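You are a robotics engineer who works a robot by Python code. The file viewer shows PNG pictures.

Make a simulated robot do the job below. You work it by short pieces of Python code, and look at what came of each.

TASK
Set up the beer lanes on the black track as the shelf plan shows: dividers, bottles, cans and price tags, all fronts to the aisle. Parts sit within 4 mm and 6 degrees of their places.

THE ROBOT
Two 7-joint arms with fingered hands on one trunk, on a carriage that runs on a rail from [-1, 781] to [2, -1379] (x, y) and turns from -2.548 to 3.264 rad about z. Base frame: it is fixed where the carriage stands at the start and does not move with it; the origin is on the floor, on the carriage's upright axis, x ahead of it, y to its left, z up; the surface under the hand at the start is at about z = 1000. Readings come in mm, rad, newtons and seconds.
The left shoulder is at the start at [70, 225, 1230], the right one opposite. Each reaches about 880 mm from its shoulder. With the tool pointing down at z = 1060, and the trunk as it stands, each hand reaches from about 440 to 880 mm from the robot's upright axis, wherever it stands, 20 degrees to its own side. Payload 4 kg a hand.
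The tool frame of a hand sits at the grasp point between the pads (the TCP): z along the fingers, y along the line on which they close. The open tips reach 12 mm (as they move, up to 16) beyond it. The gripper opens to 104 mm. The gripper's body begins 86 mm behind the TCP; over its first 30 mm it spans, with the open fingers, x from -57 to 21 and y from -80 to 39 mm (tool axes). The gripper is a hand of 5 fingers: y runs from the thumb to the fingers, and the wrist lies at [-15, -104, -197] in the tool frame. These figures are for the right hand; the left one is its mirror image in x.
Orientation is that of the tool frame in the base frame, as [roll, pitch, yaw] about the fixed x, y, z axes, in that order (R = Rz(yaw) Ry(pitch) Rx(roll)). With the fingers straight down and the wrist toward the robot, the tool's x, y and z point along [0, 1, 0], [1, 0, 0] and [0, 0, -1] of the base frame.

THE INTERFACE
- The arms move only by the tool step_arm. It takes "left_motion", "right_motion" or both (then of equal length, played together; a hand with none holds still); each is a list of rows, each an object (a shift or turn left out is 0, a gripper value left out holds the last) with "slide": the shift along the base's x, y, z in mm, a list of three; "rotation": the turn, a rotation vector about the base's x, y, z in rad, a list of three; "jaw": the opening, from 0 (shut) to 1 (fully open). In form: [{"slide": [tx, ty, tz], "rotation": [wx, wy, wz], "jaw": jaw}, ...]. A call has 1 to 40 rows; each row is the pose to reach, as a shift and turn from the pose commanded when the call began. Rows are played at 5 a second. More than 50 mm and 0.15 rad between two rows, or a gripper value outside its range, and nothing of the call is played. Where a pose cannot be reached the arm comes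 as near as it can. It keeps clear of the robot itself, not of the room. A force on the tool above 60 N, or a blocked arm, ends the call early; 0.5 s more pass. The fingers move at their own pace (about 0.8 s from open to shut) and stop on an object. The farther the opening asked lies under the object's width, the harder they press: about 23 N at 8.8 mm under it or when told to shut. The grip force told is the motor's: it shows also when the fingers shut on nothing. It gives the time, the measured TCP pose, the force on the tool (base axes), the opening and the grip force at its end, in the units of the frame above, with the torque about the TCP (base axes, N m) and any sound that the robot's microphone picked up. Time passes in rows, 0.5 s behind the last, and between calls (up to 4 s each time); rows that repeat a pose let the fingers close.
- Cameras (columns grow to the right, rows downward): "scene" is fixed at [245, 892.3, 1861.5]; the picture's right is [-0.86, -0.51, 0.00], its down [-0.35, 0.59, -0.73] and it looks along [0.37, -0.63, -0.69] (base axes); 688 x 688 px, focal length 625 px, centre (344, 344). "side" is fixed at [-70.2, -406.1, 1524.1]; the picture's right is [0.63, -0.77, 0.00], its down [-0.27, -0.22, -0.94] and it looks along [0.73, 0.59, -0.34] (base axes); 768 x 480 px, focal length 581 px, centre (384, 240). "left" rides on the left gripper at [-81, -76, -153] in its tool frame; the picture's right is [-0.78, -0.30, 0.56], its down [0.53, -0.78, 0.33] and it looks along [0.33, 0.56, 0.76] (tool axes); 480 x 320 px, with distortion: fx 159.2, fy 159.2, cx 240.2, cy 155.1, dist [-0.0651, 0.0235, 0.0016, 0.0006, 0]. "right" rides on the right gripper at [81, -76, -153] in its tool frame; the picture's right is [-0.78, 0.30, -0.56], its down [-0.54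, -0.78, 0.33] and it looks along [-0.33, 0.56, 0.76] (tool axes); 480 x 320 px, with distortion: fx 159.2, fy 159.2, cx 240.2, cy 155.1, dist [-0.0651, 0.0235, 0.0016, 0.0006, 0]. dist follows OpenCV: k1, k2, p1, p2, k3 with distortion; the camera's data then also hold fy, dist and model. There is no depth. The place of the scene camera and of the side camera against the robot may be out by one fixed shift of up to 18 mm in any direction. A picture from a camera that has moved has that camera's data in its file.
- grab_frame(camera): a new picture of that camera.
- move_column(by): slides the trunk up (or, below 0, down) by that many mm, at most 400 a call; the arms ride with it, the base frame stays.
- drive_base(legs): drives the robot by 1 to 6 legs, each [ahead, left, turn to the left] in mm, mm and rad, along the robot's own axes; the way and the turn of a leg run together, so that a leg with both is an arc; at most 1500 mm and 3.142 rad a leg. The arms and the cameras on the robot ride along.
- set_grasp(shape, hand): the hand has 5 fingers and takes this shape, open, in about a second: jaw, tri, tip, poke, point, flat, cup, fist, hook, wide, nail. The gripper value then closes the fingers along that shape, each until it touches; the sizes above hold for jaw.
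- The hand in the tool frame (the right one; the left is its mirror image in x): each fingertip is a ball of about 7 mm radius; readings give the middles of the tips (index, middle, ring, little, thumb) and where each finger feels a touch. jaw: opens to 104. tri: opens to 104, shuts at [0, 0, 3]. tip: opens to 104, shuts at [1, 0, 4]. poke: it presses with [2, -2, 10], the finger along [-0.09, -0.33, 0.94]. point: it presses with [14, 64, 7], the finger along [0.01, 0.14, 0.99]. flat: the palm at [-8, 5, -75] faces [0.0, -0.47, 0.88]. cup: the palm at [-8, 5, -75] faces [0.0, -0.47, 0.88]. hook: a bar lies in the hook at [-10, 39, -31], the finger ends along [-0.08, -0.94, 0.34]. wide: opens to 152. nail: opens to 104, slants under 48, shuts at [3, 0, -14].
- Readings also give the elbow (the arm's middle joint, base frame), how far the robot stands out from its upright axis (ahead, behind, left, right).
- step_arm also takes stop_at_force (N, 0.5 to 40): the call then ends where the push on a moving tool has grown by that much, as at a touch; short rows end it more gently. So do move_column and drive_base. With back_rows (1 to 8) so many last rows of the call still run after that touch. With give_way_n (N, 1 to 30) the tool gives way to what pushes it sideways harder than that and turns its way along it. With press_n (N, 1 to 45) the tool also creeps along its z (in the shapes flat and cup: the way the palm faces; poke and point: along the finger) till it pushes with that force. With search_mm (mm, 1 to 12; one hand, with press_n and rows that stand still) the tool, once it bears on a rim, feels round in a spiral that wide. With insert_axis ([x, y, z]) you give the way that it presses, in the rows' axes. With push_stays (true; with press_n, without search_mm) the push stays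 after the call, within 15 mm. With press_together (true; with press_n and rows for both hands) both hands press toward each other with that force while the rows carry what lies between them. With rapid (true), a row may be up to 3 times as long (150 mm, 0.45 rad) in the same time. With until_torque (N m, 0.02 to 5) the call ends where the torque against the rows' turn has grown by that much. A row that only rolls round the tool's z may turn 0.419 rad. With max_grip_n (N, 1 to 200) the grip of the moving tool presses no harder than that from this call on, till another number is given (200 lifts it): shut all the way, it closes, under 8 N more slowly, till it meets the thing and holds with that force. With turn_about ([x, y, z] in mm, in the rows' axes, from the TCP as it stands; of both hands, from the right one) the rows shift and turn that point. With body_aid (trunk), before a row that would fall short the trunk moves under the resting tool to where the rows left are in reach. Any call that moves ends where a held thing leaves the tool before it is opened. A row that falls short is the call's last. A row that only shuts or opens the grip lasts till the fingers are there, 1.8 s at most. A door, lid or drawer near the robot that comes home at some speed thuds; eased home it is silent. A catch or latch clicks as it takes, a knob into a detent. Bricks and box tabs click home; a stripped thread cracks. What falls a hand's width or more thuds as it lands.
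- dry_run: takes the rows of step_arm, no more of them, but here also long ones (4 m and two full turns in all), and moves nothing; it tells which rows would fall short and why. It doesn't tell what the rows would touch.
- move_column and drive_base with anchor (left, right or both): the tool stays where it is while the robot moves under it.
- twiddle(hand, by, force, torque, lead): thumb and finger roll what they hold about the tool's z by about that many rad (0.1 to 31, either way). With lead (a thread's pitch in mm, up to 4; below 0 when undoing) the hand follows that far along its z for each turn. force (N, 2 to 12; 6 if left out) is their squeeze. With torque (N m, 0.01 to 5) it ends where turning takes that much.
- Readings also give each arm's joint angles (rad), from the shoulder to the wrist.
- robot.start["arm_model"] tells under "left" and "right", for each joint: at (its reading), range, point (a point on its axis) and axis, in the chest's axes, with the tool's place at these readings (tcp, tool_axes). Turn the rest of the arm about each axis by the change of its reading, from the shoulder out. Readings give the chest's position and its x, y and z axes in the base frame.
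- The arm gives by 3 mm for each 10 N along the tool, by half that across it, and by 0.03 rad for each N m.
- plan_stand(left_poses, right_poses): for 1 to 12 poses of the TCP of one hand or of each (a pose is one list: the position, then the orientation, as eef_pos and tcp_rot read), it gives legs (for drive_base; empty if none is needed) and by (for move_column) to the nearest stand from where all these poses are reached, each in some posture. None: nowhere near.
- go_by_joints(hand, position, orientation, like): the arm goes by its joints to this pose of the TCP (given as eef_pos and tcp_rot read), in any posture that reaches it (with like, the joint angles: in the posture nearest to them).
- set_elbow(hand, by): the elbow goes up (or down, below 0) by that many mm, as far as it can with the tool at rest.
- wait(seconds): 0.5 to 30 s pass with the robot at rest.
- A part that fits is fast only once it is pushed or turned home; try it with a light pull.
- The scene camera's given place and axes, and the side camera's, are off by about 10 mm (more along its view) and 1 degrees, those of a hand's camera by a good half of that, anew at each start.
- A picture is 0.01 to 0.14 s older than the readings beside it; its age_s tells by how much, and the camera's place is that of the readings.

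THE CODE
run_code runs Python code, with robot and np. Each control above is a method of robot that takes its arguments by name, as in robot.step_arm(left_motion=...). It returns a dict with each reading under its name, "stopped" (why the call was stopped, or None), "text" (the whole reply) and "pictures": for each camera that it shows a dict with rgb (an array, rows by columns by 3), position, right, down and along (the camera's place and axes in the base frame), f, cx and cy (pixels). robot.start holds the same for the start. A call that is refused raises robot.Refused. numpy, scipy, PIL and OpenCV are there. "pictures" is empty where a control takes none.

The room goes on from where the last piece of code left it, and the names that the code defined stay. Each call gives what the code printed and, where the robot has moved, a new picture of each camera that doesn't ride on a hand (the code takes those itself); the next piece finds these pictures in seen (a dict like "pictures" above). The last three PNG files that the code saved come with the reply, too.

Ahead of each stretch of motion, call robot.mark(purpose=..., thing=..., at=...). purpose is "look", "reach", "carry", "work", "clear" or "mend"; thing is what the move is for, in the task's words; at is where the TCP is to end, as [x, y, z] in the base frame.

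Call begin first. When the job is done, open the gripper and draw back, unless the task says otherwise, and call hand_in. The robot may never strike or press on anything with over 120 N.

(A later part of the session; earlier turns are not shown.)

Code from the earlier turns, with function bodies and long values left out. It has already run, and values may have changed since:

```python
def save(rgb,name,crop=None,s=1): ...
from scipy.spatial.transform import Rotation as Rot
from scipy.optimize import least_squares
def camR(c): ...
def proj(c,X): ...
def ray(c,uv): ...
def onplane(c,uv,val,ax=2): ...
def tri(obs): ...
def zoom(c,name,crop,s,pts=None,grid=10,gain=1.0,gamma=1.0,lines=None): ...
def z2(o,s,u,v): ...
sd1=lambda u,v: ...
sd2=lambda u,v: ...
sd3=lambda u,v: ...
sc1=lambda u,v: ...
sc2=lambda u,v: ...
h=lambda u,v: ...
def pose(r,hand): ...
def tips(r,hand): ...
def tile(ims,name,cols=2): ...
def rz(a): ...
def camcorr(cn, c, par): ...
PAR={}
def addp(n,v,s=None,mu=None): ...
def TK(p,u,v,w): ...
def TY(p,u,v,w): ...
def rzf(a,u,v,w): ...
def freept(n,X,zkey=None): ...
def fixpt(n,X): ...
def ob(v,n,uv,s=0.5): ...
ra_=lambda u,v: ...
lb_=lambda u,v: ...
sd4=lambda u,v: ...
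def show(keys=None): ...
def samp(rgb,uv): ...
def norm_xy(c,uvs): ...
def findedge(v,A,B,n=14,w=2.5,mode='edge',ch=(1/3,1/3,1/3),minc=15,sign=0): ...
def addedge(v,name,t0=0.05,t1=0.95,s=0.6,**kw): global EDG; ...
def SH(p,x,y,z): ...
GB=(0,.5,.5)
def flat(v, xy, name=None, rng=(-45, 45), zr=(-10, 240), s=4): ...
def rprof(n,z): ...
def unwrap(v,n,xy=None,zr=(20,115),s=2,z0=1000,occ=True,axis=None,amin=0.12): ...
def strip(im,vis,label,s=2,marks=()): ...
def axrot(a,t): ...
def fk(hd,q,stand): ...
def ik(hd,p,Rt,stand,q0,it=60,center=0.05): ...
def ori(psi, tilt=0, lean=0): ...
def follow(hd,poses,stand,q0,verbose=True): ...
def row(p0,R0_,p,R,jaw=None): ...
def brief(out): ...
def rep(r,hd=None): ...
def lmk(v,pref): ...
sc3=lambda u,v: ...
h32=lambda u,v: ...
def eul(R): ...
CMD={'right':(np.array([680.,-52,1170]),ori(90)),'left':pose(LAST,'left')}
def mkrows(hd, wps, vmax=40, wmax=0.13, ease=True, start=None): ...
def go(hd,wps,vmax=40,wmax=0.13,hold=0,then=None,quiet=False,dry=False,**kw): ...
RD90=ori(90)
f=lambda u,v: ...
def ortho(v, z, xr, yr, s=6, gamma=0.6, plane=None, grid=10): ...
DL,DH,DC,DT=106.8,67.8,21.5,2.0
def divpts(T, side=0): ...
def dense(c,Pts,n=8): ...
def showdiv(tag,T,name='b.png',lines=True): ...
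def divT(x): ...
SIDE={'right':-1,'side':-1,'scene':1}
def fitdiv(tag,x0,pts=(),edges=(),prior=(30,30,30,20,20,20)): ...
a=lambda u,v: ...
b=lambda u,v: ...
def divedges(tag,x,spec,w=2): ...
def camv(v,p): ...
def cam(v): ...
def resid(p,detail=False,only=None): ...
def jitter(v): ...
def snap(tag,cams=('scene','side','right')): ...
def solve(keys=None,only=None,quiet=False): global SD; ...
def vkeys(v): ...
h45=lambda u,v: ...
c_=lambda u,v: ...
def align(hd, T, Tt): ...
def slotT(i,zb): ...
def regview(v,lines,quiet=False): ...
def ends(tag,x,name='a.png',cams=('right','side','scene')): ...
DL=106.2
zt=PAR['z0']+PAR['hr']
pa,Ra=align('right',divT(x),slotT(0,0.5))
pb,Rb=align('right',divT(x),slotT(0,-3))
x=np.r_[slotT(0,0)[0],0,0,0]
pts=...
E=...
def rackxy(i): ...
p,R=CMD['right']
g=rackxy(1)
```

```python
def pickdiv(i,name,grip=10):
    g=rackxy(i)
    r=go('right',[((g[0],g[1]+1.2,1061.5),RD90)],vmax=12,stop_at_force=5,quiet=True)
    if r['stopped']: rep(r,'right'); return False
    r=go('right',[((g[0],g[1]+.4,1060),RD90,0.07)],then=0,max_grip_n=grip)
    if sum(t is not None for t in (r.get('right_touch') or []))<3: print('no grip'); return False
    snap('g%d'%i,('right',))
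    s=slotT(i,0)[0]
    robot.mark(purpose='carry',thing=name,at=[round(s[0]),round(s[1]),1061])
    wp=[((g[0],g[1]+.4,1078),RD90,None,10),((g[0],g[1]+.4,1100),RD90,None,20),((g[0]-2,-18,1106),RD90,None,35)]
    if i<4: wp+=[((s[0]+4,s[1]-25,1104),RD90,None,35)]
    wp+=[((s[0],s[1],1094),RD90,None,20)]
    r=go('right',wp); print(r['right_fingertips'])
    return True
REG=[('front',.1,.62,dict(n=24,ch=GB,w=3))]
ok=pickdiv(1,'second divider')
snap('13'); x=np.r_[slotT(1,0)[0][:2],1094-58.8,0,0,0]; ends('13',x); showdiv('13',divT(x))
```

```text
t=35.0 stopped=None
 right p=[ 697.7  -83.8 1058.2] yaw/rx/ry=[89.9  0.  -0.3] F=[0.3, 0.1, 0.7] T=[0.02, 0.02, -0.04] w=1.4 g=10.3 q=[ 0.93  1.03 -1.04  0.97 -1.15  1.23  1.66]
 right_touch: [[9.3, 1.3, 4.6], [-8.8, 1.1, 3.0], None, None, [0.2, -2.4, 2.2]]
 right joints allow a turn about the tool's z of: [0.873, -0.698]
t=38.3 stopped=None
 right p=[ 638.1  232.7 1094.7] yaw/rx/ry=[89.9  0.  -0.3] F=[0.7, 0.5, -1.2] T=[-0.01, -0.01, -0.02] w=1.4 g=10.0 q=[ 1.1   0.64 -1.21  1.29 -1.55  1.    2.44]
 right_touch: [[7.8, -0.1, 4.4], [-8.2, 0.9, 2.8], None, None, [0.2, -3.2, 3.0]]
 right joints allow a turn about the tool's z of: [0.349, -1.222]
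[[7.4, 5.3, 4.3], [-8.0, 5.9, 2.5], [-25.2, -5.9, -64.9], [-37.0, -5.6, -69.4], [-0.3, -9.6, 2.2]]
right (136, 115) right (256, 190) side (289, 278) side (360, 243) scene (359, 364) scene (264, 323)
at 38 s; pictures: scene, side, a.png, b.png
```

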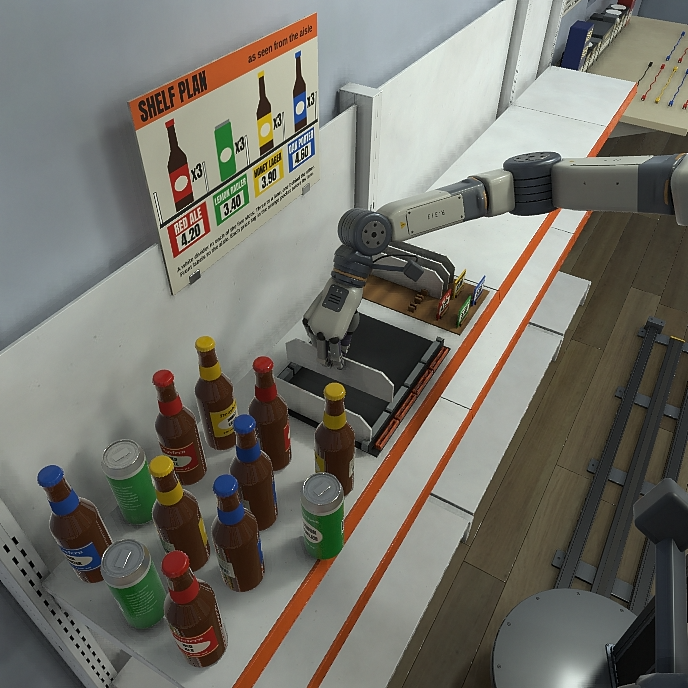

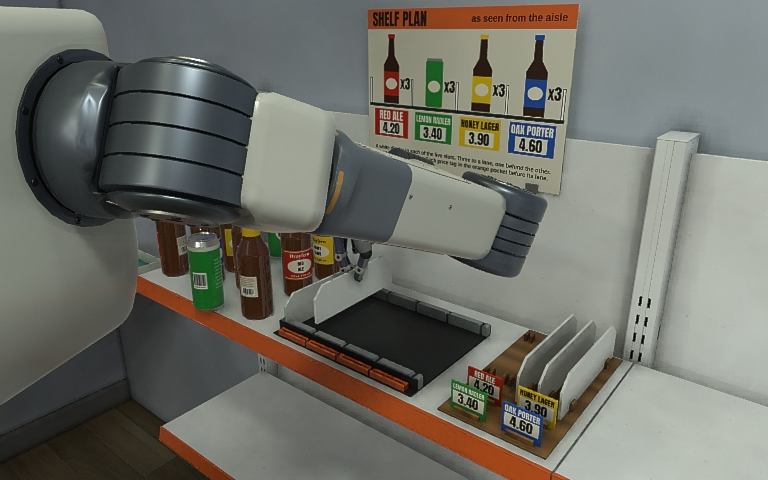

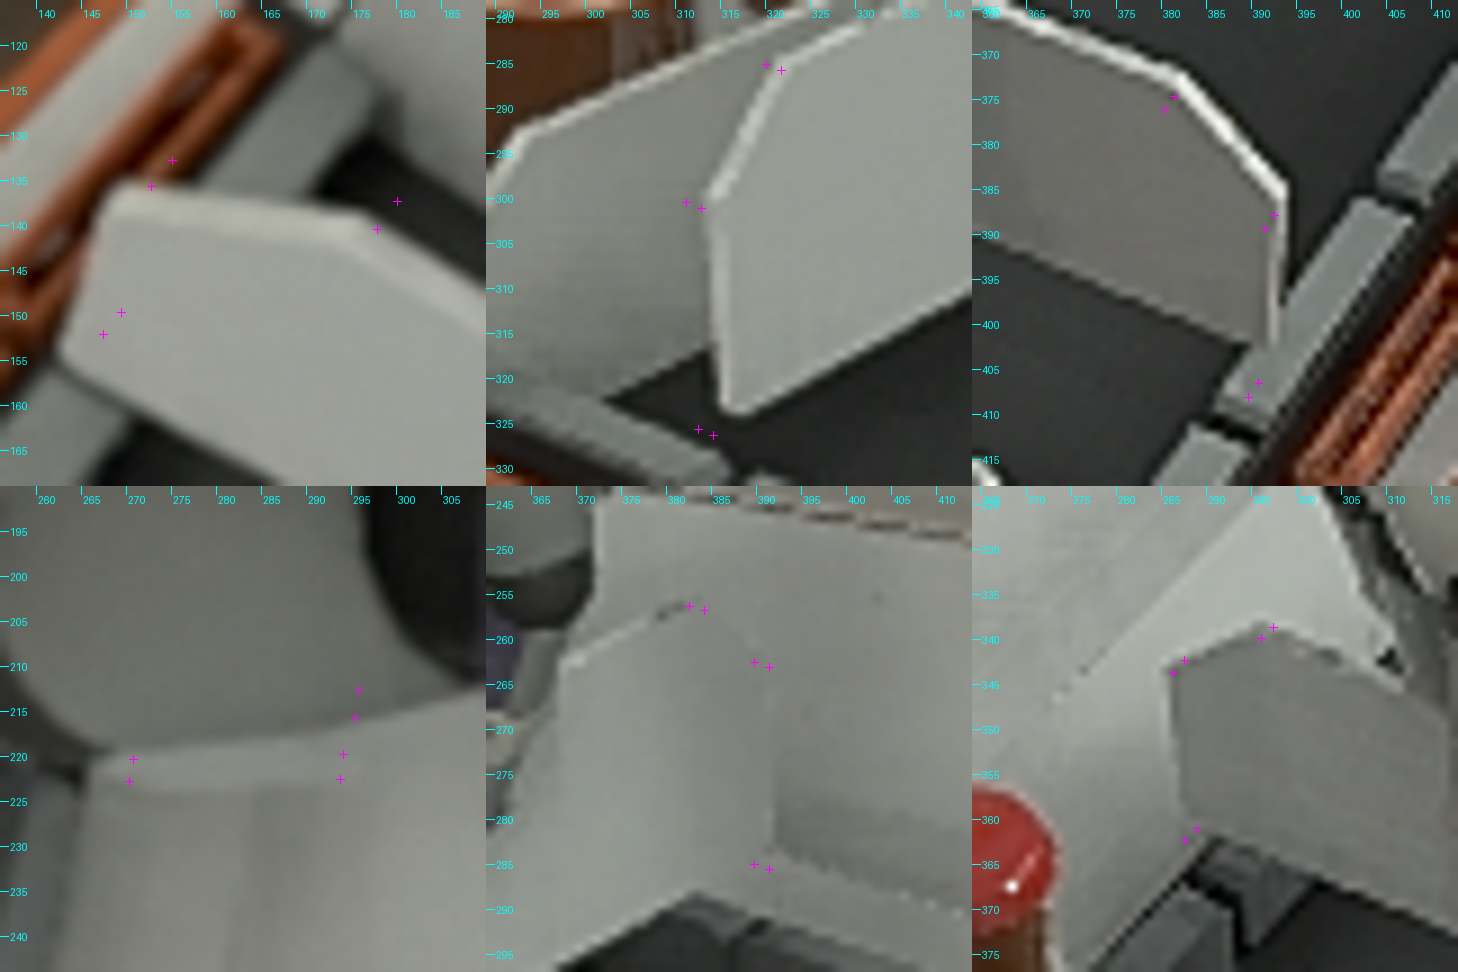

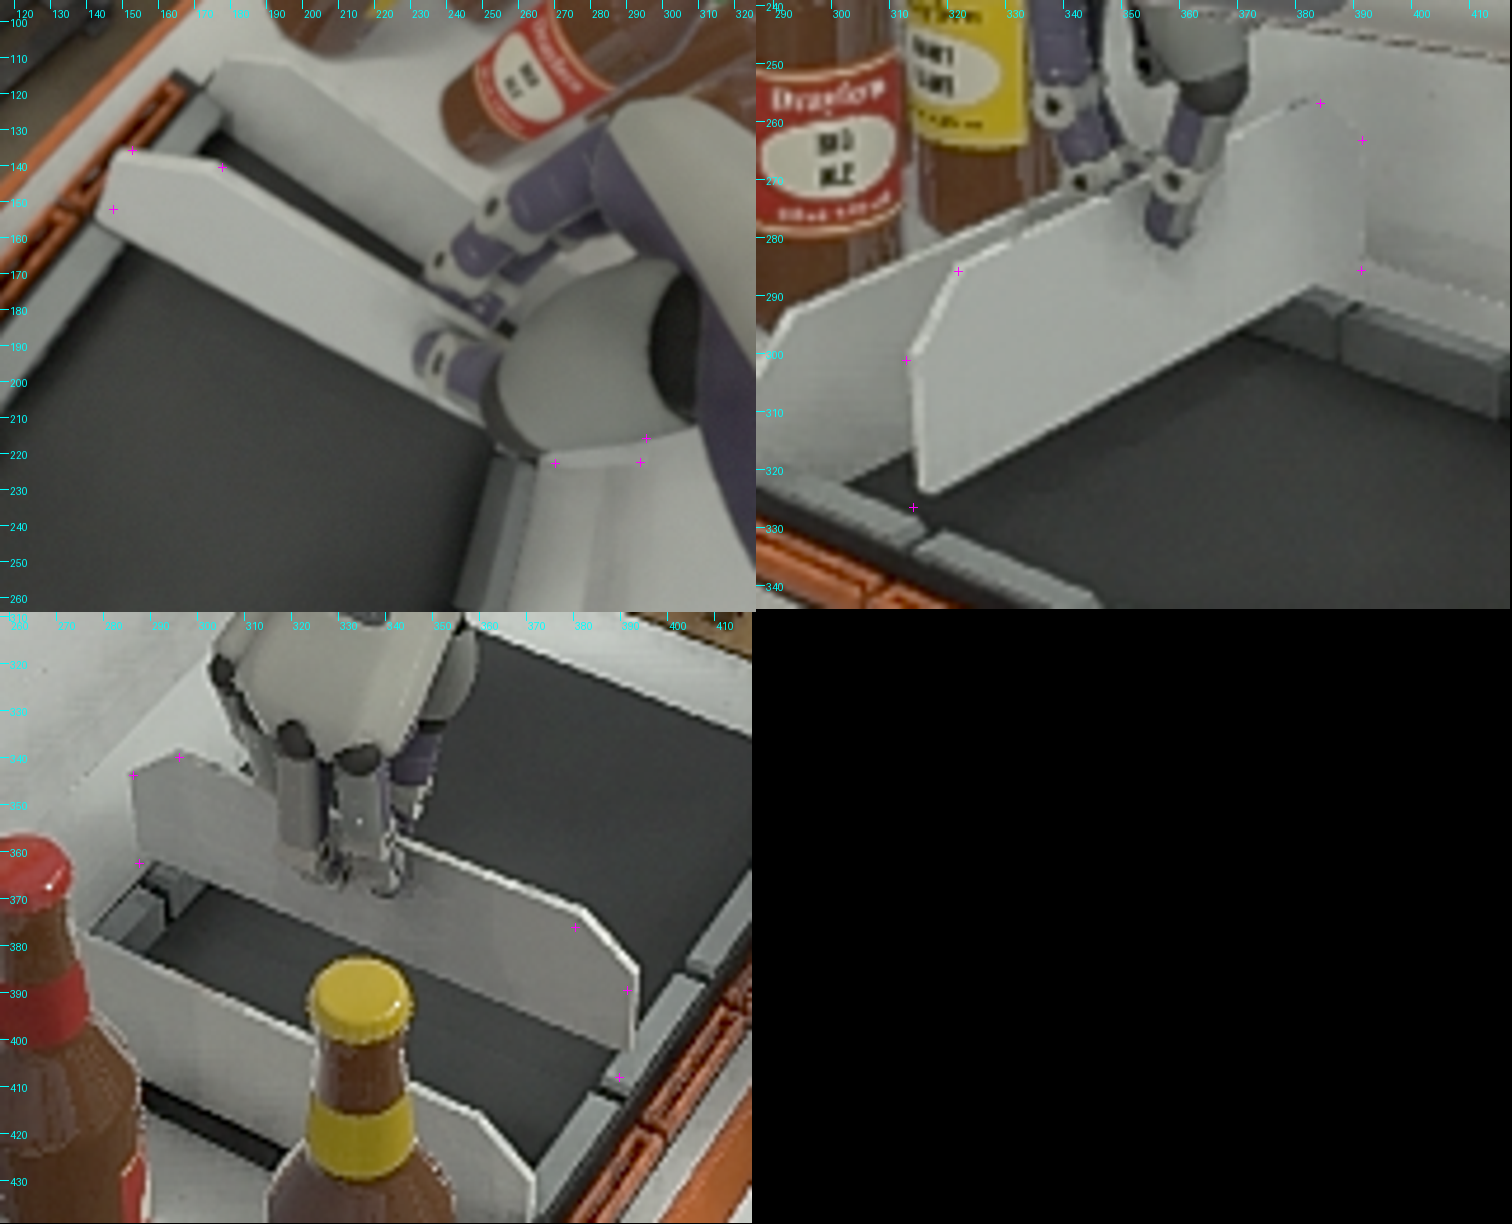

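```python
regview('right13',[('front',.3,.55,dict(n=20,ch=GB,w=3)),('footB',.3,.65,dict(s=1,w=2.5))])
pts=[('right',0,(142.3,155.7)),('right',1,(147.5,138.3)),('right',2,(173.7,142.5)),('right',5,(269.5,223.7)),('right',4,(295,223)),
('side',0,(317,324.3)),('side',1,(315,300.5)),('side',2,(322.3,286)),('side',3,(384,256.3)),('side',4,(391.7,263)),('side',5,(392,284.3)),
('scene',0,(391.7,402.7)),('scene',1,(392.5,386.3)),('scene',2,(381,373)),('scene',3,(296,339.7)),('scene',4,(285.7,343.7)),('scene',5,(288,361))]
x=fitdiv('13',x,pts)
SPEC=[('right',5,-1,.2,.85),('right',2,1,.02,.3),('right',1,1,.1,.9),('right',0,-1,.1,.9),('side',5,-1,.15,.95),('side',2,1,.03,.2),('side',1,1,.2,.8),('side',0,1,.05,.2),
      ('scene',5,1,.1,.95),('scene',0,-1,.4,.9),('scene',1,-1,.1,.9),('scene',2,-1,.02,.4),('scene',3,-1,.1,.9),('scene',4,1,.1,.9)]
E=divedges('13',x,SPEC)
def divres(tag,x,pts,E):
    T=divT(x); r=[]
    for cn,k,uv in pts: r.append((proj(cam(cn+tag),divpts(T,SIDE[cn])[k])[0]-uv)/.6)
    for cn,k,sd,xy,s in E:
        Q=divpts(T,sd); c=cam(cn+tag); R=camR(c); nn=np.cross(R@(Q[k]-c['position']),R@(Q[k+1]-c['position'])); nn/=np.hypot(nn[0],nn[1])
        r.append((xy@nn[:2]+nn[2])*c['f']/s)
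    return r
def fd(y):
    global DL,DH,DT
    DL,PAR['dtl'],PAR['dsh'],DH,DT=y[6:]; return np.concatenate(divres('13',y[:6],pts,E))
s=least_squares(fd,np.r_[x,DL,PAR['dtl'],PAR['dsh'],DH,DT],loss='soft_l1'); fd(s.x); print(s.x,np.sqrt(np.mean(s.fun**2)))
x=fitdiv('13',s.x[:6],pts,E)
print([round(float(e.mean()*.8),2) for e in divres('13',x,[],E)])
```

```text
right13 [np.float64(0.9), np.float64(-0.0), np.float64(-0.3), np.float64(-0.1), np.float64(-0.5), np.float64(-0.6)] [('front', np.float64(-0.04), np.float64(0.13)), ('footB', np.float64(0.03), np.float64(0.03))]
div [ 636.4  229.3 1037.3] roll/pitch/yaw deg [-2.1  0.3  1.6] sd [0.4 0.5 0.5 1.1 0.5 0.3] rms 1.25 ends [ 530.3  226.3 1038. ] [ 742.6  232.3 1036.7]
[ 636.8  229.5 1039.9   -4.2    1.     3.   107.    84.7   44.3   64.3    2.2] 0.6787101766543695
div [ 636.8  229.5 1039.9] roll/pitch/yaw deg [-2.4  0.6  1.7] sd [0.2 0.3 0.2 0.6 0.3 0.2] rms 0.68 ends [ 529.9  226.4 1041. ] [ 743.7  232.7 1038.8]
[-0.38, 0.29, 0.28, -0.29, 0.49, -0.63, -0.46, -0.1, 0.09, -0.41, -0.35, -0.14, -0.05, 0.3]
at 38 s; pictures: none, as the robot has not moved
```

```python
PAR['dsh']=47.7;PAR['dtl']=84.5
DL,DTL,DSH,DH,DT=107.,84.7,44.4,64.4,2.15
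def divpts(T,side=0):
    o=np.array([[-DL,0,0],[-DL,0,DSH],[-DTL,0,DH],[DTL,0,DH],[DL,0,DSH],[DL,0,0],[-DL,0,0]],float); o[:,1]=side*DT
    return T[0]+o@T[1].T
x13=x.copy()
xs=np.r_[slotT(0,1.5)[0],0,0,0]
for it in range(2):
    Es=divedges('12',xs,[('side',5,-1,.1,.8),('side',2,1,.03,.75),('side',1,1,.4,.9),('side',0,1,.75,.95),('scene',5,1,.15,.55),('scene',0,-1,.55,.7),('scene',1,-1,.1,.9),('scene',2,-1,.02,.12),('scene',2,-1,.45,.9),('right',2,1,.1,.9),('right',5,-1,.15,.85),('right',3,1,.1,.9)],w=1.5)
    xs=fitdiv('12',xs,[],Es,prior=(3,3,3,3,3,3))
print([round(float(e.mean()*.8),2) for e in divres('12',xs,[],Es)])
ends('12',xs)
```

```text
div [ 636.9  303.9 1005.2] roll/pitch/yaw deg [-0.6 -0.3  0.1] sd [0.4 0.5 0.3 1.1 0.6 0.4] rms 0.52 ends [ 529.9  303.6 1004.7] [ 743.9  304.2 1005.8]
div [ 636.7  303.8 1005.2] roll/pitch/yaw deg [-0.8 -0.3  0.2] sd [0.4 0.5 0.3 1.1 0.6 0.4] rms 0.40 ends [ 529.7  303.5 1004.7] [ 743.7  304.1 1005.8]
[-0.39, 0.28, 0.01, -0.11, 0.17, 0.14, -0.01, 0.04, -0.06, -0.47, 0.07, -0.59]
right (201, -5) right (254, 47) side (261, 284) side (333, 249) scene (338, 404) scene (242, 359)
at 38 s; pictures: a.png
```

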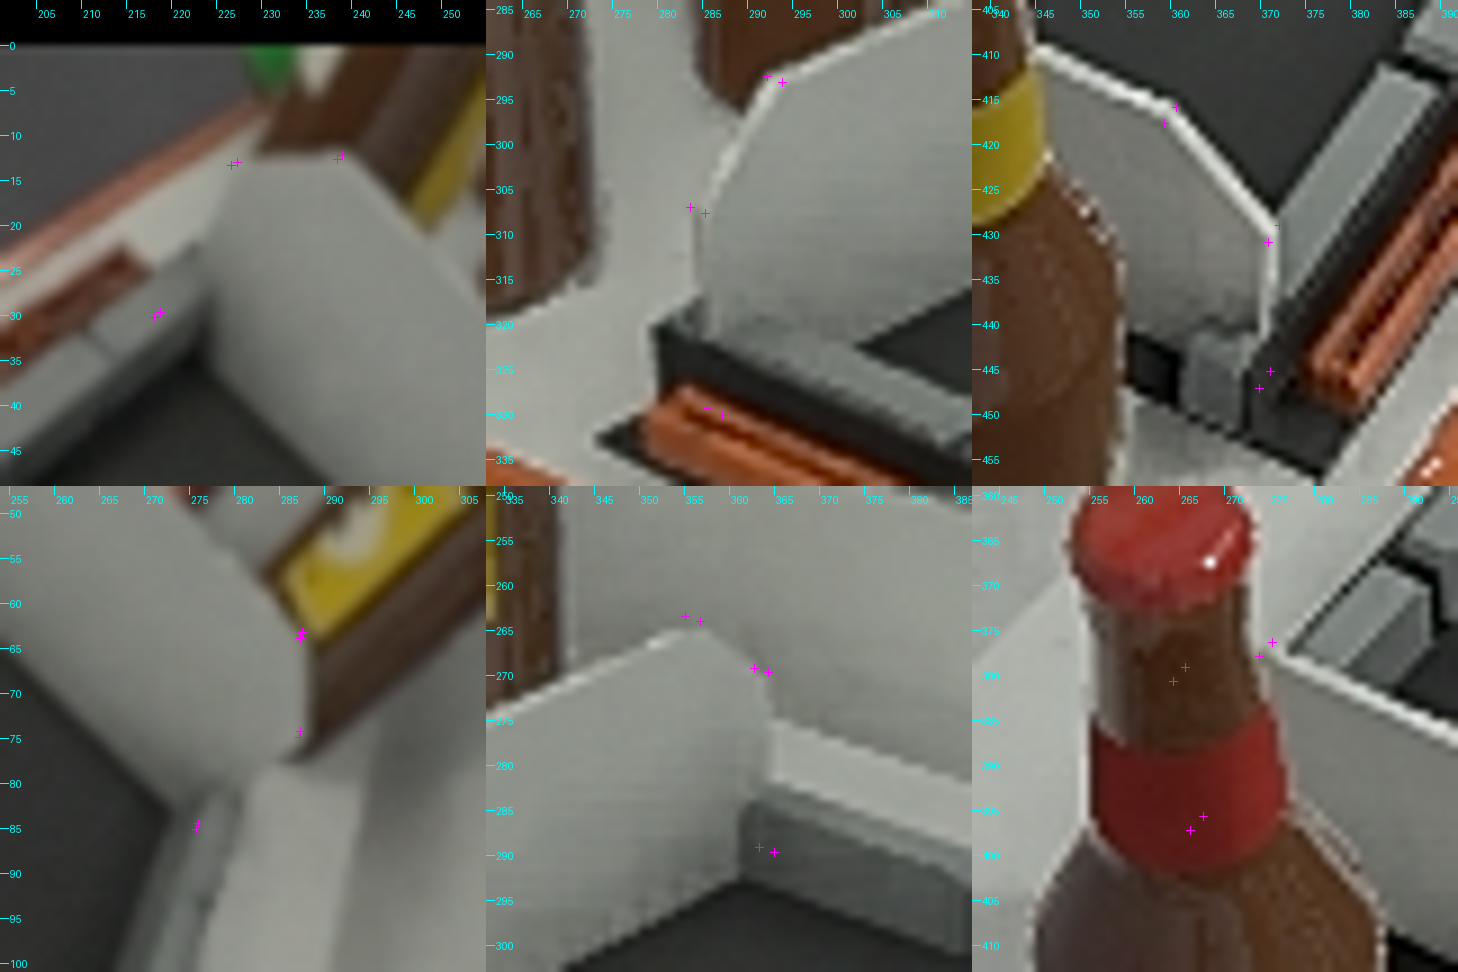

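```python
def slotT(i,zb): return (TK(PAR,-0.2,(2-i)*PAR['pitch']-0.4,0)*[1,1,0]+[0,0,1005+zb],rz(PAR['ta']/1000))
Tt=slotT(1,23); pt,Rt=align('right',divT(x13),Tt); print(Tt[0],pt)
r=go('right',[(pt,Rt)],vmax=8,wmax=0.03)
snap('14'); regview('right14',[('front',.3,.55,dict(n=20,ch=GB,w=3)),('footB',.3,.65,dict(s=1,w=2.5))])
x=np.r_[Tt[0],0,0,0]
for it in range(2):
    E=divedges('14',x,SPEC); x=fitdiv('14',x,[],E,prior=(3,3,3,3,3,3))
ends('14',x)
```

```text
[ 636.7  233.8 1028. ] [ 636.4  236.3 1082.2]
t=39.3 stopped=None
 right p=[ 636.4  236.1 1081.2] yaw/rx/ry=[88.4  2.2 -0.8] F=[0.1, 0.1, -1.1] T=[0.05, 0.01, -0.01] w=1.4 g=9.7 q=[ 1.06  0.65 -1.2   1.31 -1.55  0.94  2.44]
 right_touch: [[8.2, 0.3, 3.8], [-8.0, 0.8, 2.6], None, None, [0.0, -2.7, 3.1]]
 right joints allow a turn about the tool's z of: [0.349, -1.222]
right14 [np.float64(0.4), np.float64(0.0), np.float64(-0.9), np.float64(-0.0), np.float64(-0.1), np.float64(-0.2)] [('front', np.float64(-0.03), np.float64(0.09)), ('footB', np.float64(0.1), np.float64(0.1))]
div [ 636.5  234.4 1028.2] roll/pitch/yaw deg [-0.1  0.  -0. ] sd [0.2 0.3 0.3 0.6 0.5 0.3] rms 0.25 ends [ 529.5  234.4 1028.2] [ 743.5  234.4 1028.2]
div [ 636.5  234.3 1028.2] roll/pitch/yaw deg [-0.1 -0.  -0. ] sd [0.2 0.3 0.3 0.6 0.5 0.3] rms 0.27 ends [ 529.5  234.3 1028.2] [ 743.5  234.3 1028.3]
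right (132, 118) right (257, 191) side (289, 283) side (360, 248) scene (359, 368) scene (264, 326)
at 39 s; pictures: scene, side, a.png
```

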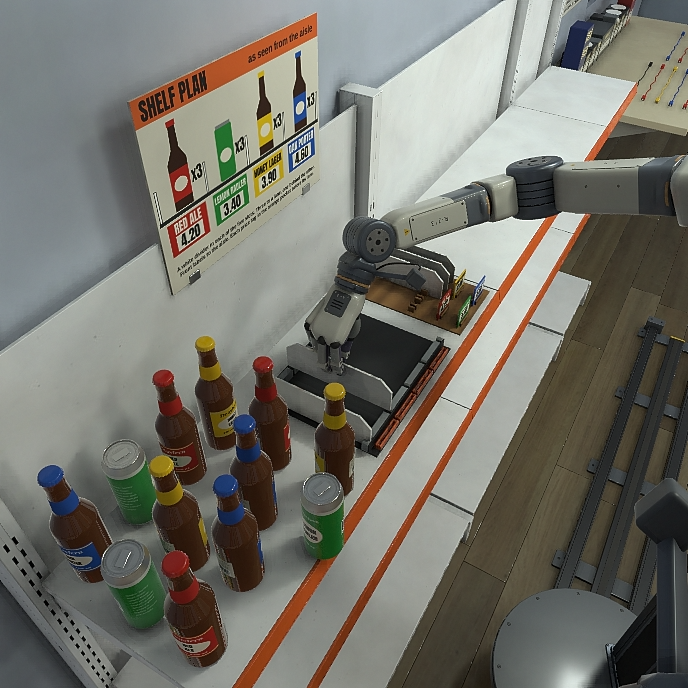

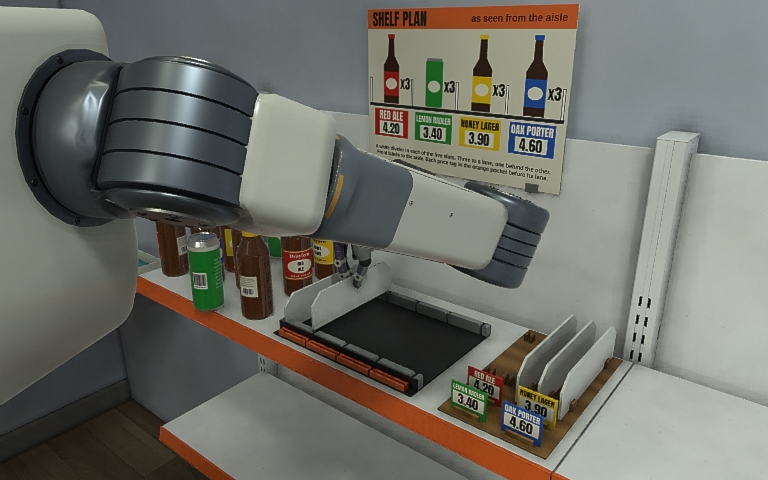

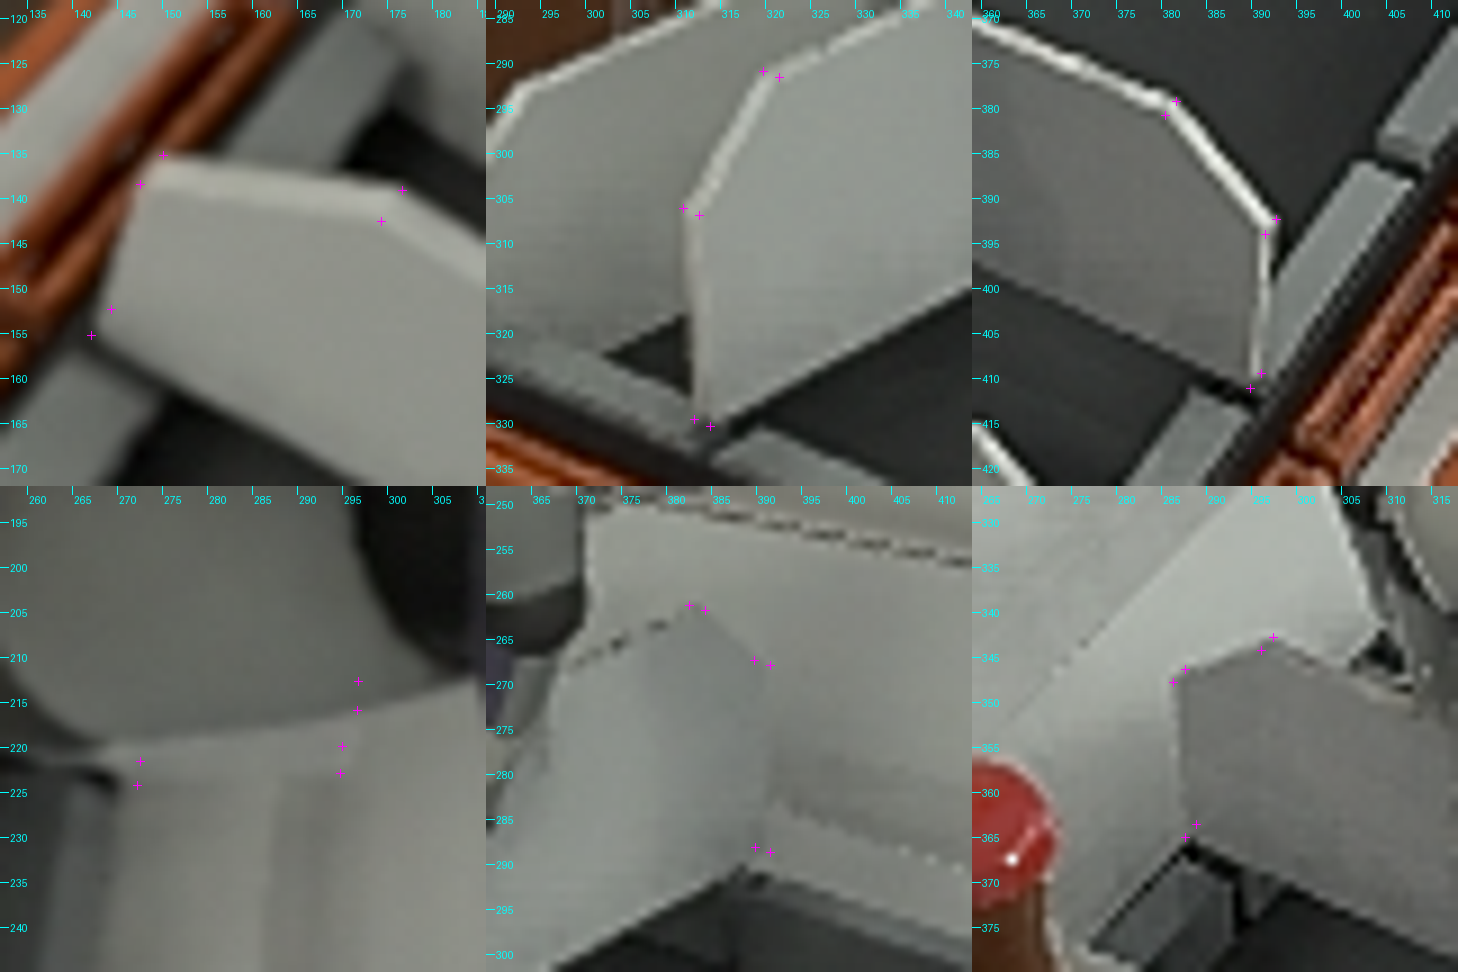

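```python
pa,Ra=align('right',divT(x),slotT(1,19)); pb,Rb=align('right',divT(x),slotT(1,-3)); print(pa,pb)
r=go('right',[(pa,Ra,None,4),(pb,Rb,None,4)],wmax=0.02,stop_at_force=5)
snap('15'); x=np.r_[slotT(1,0)[0],0,0,0]; ends('15',x)
```

```text
[ 636.6  235.7 1078. ] [ 636.6  235.7 1056. ]
t=41.2 stopped=stopped in row 7 (right hand): the force on the tool changed by as much as was asked; the commanded pose now lies on the row's line, as far along as the tool got
 right p=[ 633.9  236.8 1065.3] yaw/rx/ry=[88.4  2.2 -0.8] F=[-2.5, -0.3, 0.5] T=[0.01, 0.02, -0.02] w=1.4 g=9.9 q=[ 1.04  0.64 -1.2   1.28 -1.55  0.92  2.41]
 right_touch: [[8.3, 0.1, 4.3], [-8.0, 0.0, 2.8], None, None, [0.2, -2.7, 3.2]]
 right joints allow a turn about the tool's z of: [0.349, -1.222]
 stopped in row 7 (right hand): the force on the tool changed by as much as was asked; the commanded pose now lies on the row's line, as far along as the tool got
right (132, 121) right (254, 191) side (290, 295) side (360, 258) scene (358, 376) scene (265, 335)
at 41 s; pictures: scene, side, a.png
```

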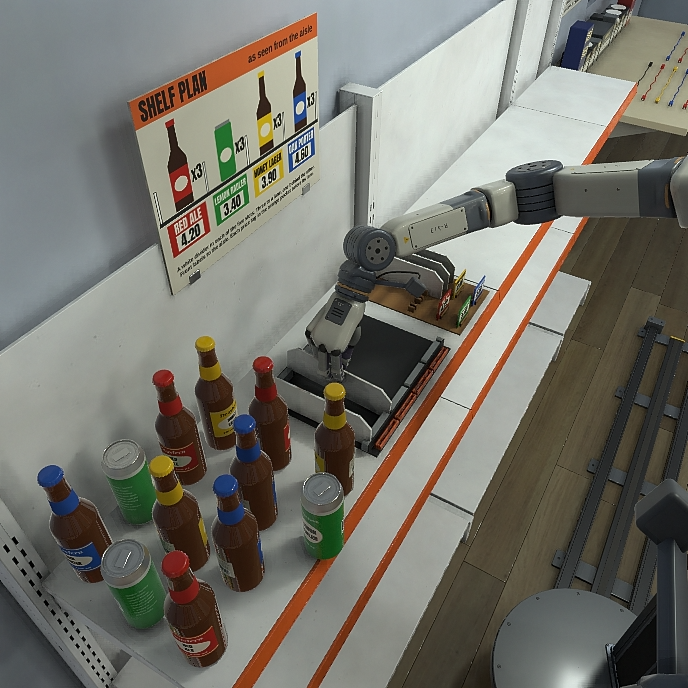

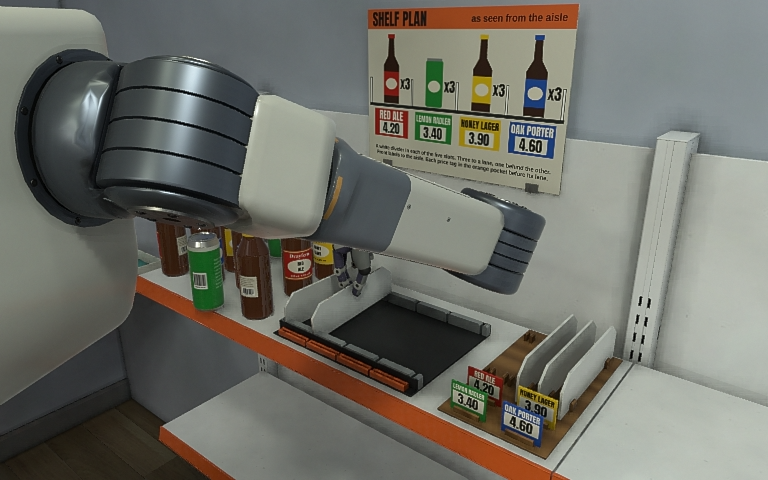

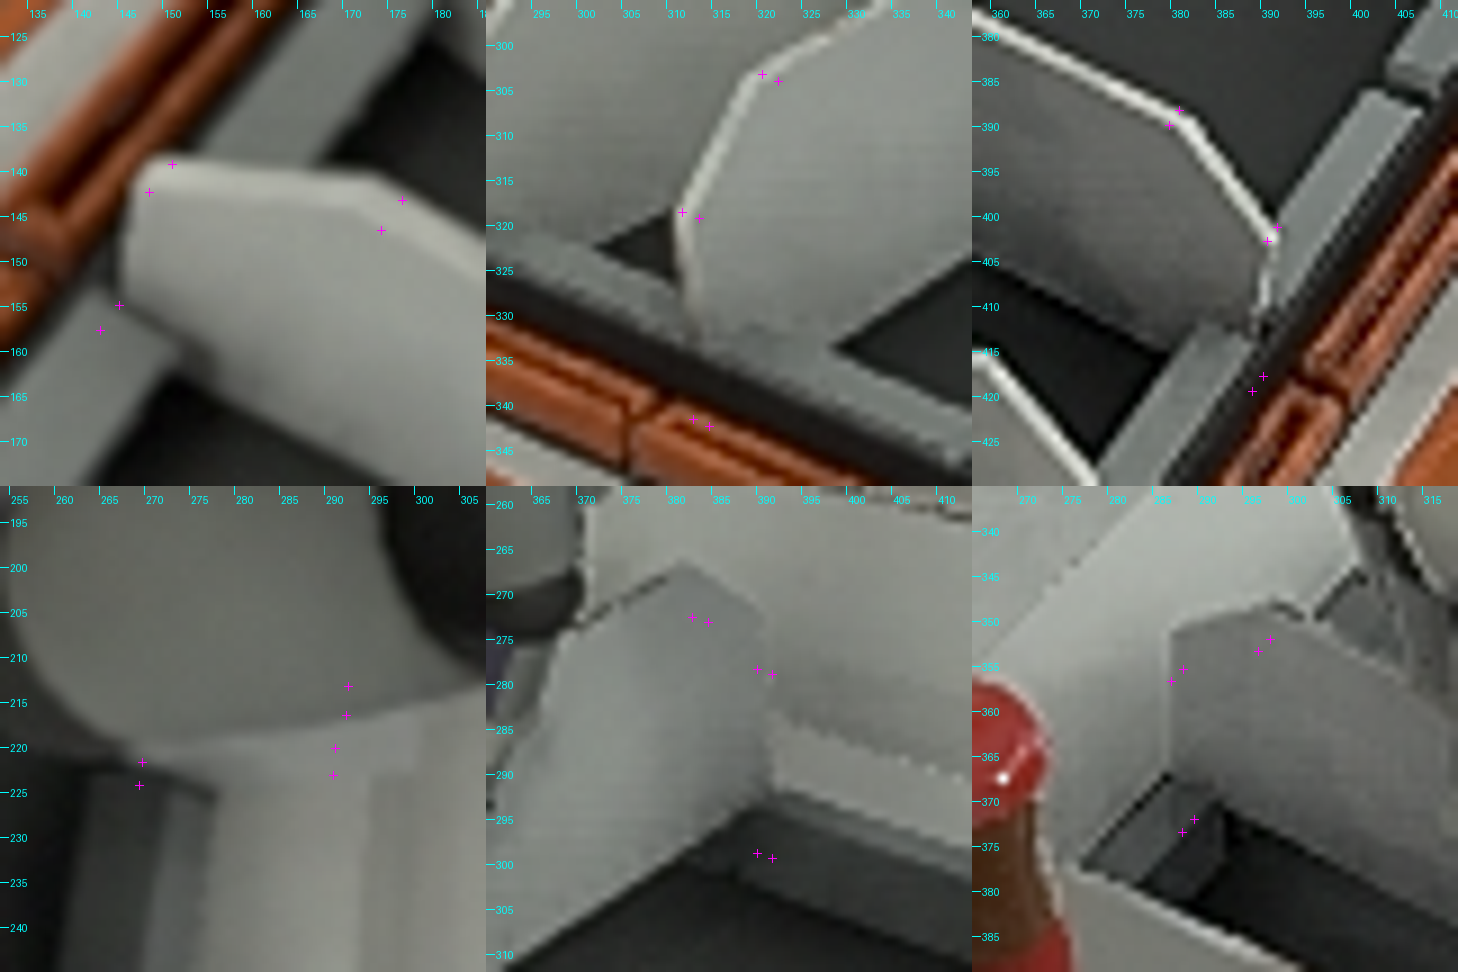

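```python
regview('right15',[('front',.3,.55,dict(n=20,ch=GB,w=3)),('footB',.3,.65,dict(s=1,w=2.5))])
pts=[('right',1,(146.5,141.5)),('right',2,(171.5,144)),('side',1,(312.5,319)),('side',2,(320.3,304)),('side',3,(383,267)),('side',4,(390.7,272.5)),
('scene',1,(391,403.3)),('scene',2,(381.5,390.3)),('scene',3,(297.5,348.5)),('scene',4,(287,351.3))]
x=fitdiv('15',x,pts)
SPEC2=[('right',5,-1,.2,.8),('right',2,1,.02,.3),('right',1,1,.1,.9),('right',0,-1,.5,.9),('side',5,-1,.1,.75),('side',2,1,.03,.2),('side',1,1,.2,.8),
      ('scene',5,1,.15,.85),('scene',1,-1,.1,.9),('scene',2,-1,.02,.4),('scene',3,-1,.1,.9),('scene',4,1,.1,.5)]
E=divedges('15',x,SPEC2); x=fitdiv('15',x,pts,E,prior=(3,3,3,3,3,3))
tile([ortho(v,zt,(720,765),(205,265),s=11) for v in ['right15','right7','scene15','scene1']],'a.png',2)
```

```text
right15 [np.float64(0.0), np.float64(0.0), np.float64(-0.9), np.float64(0.2), np.float64(0.2), np.float64(0.8)] [('front', np.float64(0.01), np.float64(0.16)), ('footB', np.float64(0.12), np.float64(0.08))]
div [ 637.9  234.4 1012.7] roll/pitch/yaw deg [ 0.1 -4.2  0.3] sd [0.5 2.2 0.6 3.7 0.6 0.5] rms 0.73 ends [ 531.2  233.8 1004.8] [ 744.6  235.  1020.6]
div [ 638.1  233.9 1012.1] roll/pitch/yaw deg [-0.5 -4.4  0.2] sd [0.2 0.4 0.3 0.8 0.4 0.3] rms 0.53 ends [ 531.4  233.4 1004. ] [ 744.8  234.4 1020.3]
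at 41 s; pictures: a.png
```

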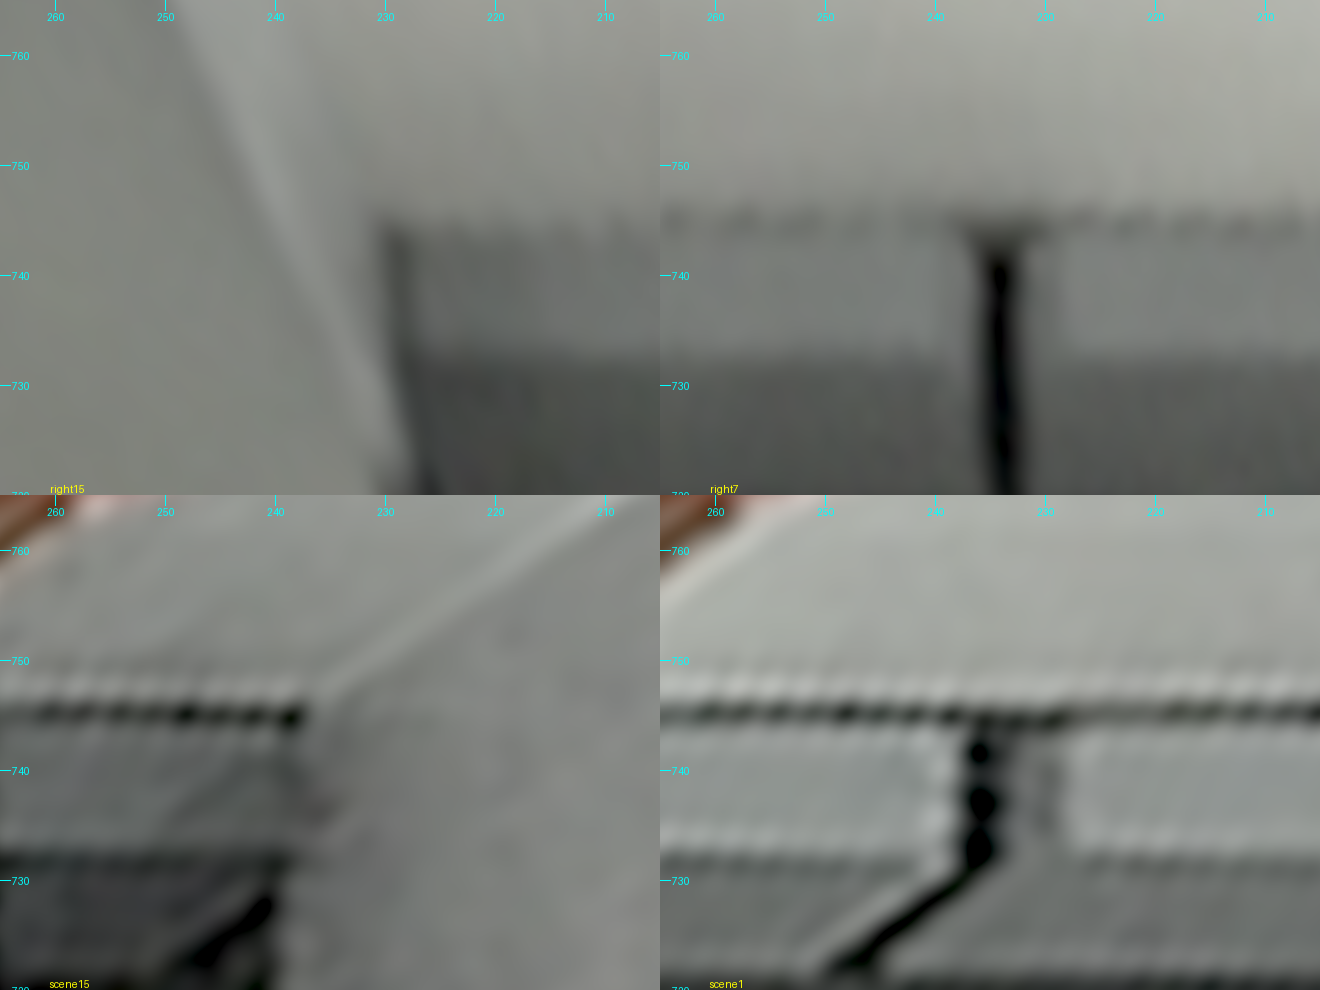

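```python
def slotT(i,zb,dx=0,pitch=0): return (TK(PAR,-0.8+dx,(2-i)*PAR['pitch']-0.3,0)*[1,1,0]+[0,0,1004.5+zb],rz(PAR['ta']/1000)@Rot.from_euler('y',pitch,degrees=True).as_matrix())
CMD['right']=(np.array([636.2,236.0,1065.3]),CMD['right'][1])
p,R=CMD['right']
pa,Ra=align('right',divT(x),slotT(1,0)); pb,Rb=align('right',divT(x),slotT(1,-3)); print(p,pa,pb)
r=go('right',[(p+[-2.5,0,0],R,None,2.5),(pa+[-.7,0,0],Ra,None,3),(pb+[-.7,0,0],Rb,None,3)],wmax=0.025,stop_at_force=7)
snap('16'); x=np.r_[slotT(1,0)[0],0,0,0]
regview('right16',[('front',.3,.55,dict(n=20,ch=GB,w=3)),('footB',.3,.65,dict(s=1,w=2.5))])
E=divedges('16',x,SPEC2); x=fitdiv('16',x,[],E,prior=(3,3,3,3,3,3)); ends('16',x)
```

```text
[ 636.2  236.  1065.3] [ 638.3  235.5 1057.7] [ 638.3  235.5 1054.7]
t=43.1 stopped=stopped in row 7 (right hand): the force on the tool changed by as much as was asked; the commanded pose now lies on the row's line, as far along as the tool got
 right p=[ 637.   234.4 1057.8] yaw/rx/ry=[88.   3.2  3.3] F=[-0.8, -0.4, 0.7] T=[0.01, -0.05, -0.01] w=0.7 g=10.1 q=[ 1.03  0.61 -1.18  1.19 -1.47  0.96  2.34]
 right_touch: [[8.8, -0.7, 4.5], [-8.4, 2.0, 2.6], None, None, [0.5, -2.8, 3.1]]
 right joints allow a turn about the tool's z of: [0.349, -0.873]
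 stopped in row 7 (right hand): the force on the tool changed by as much as was asked; the commanded pose now lies on the row's line, as far along as the tool got
right16 [np.float64(-0.0), np.float64(0.0), np.float64(-0.7), np.float64(-0.0), np.float64(0.2), np.float64(0.0)] [('front', np.float64(-0.07), np.float64(0.44)), ('footB', np.float64(0.1), np.float64(0.06))]
div [ 635.9  233.3 1003.8] roll/pitch/yaw deg [-0.9  0.1  0.3] sd [0.3 0.3 0.3 0.8 0.6 0.4] rms 0.42 ends [ 528.9  232.8 1004.1] [ 742.9  233.8 1003.5]
right (131, 122) right (261, 190) side (289, 296) side (360, 259) scene (359, 377) scene (265, 336)
at 43 s; pictures: scene, side, a.png
```

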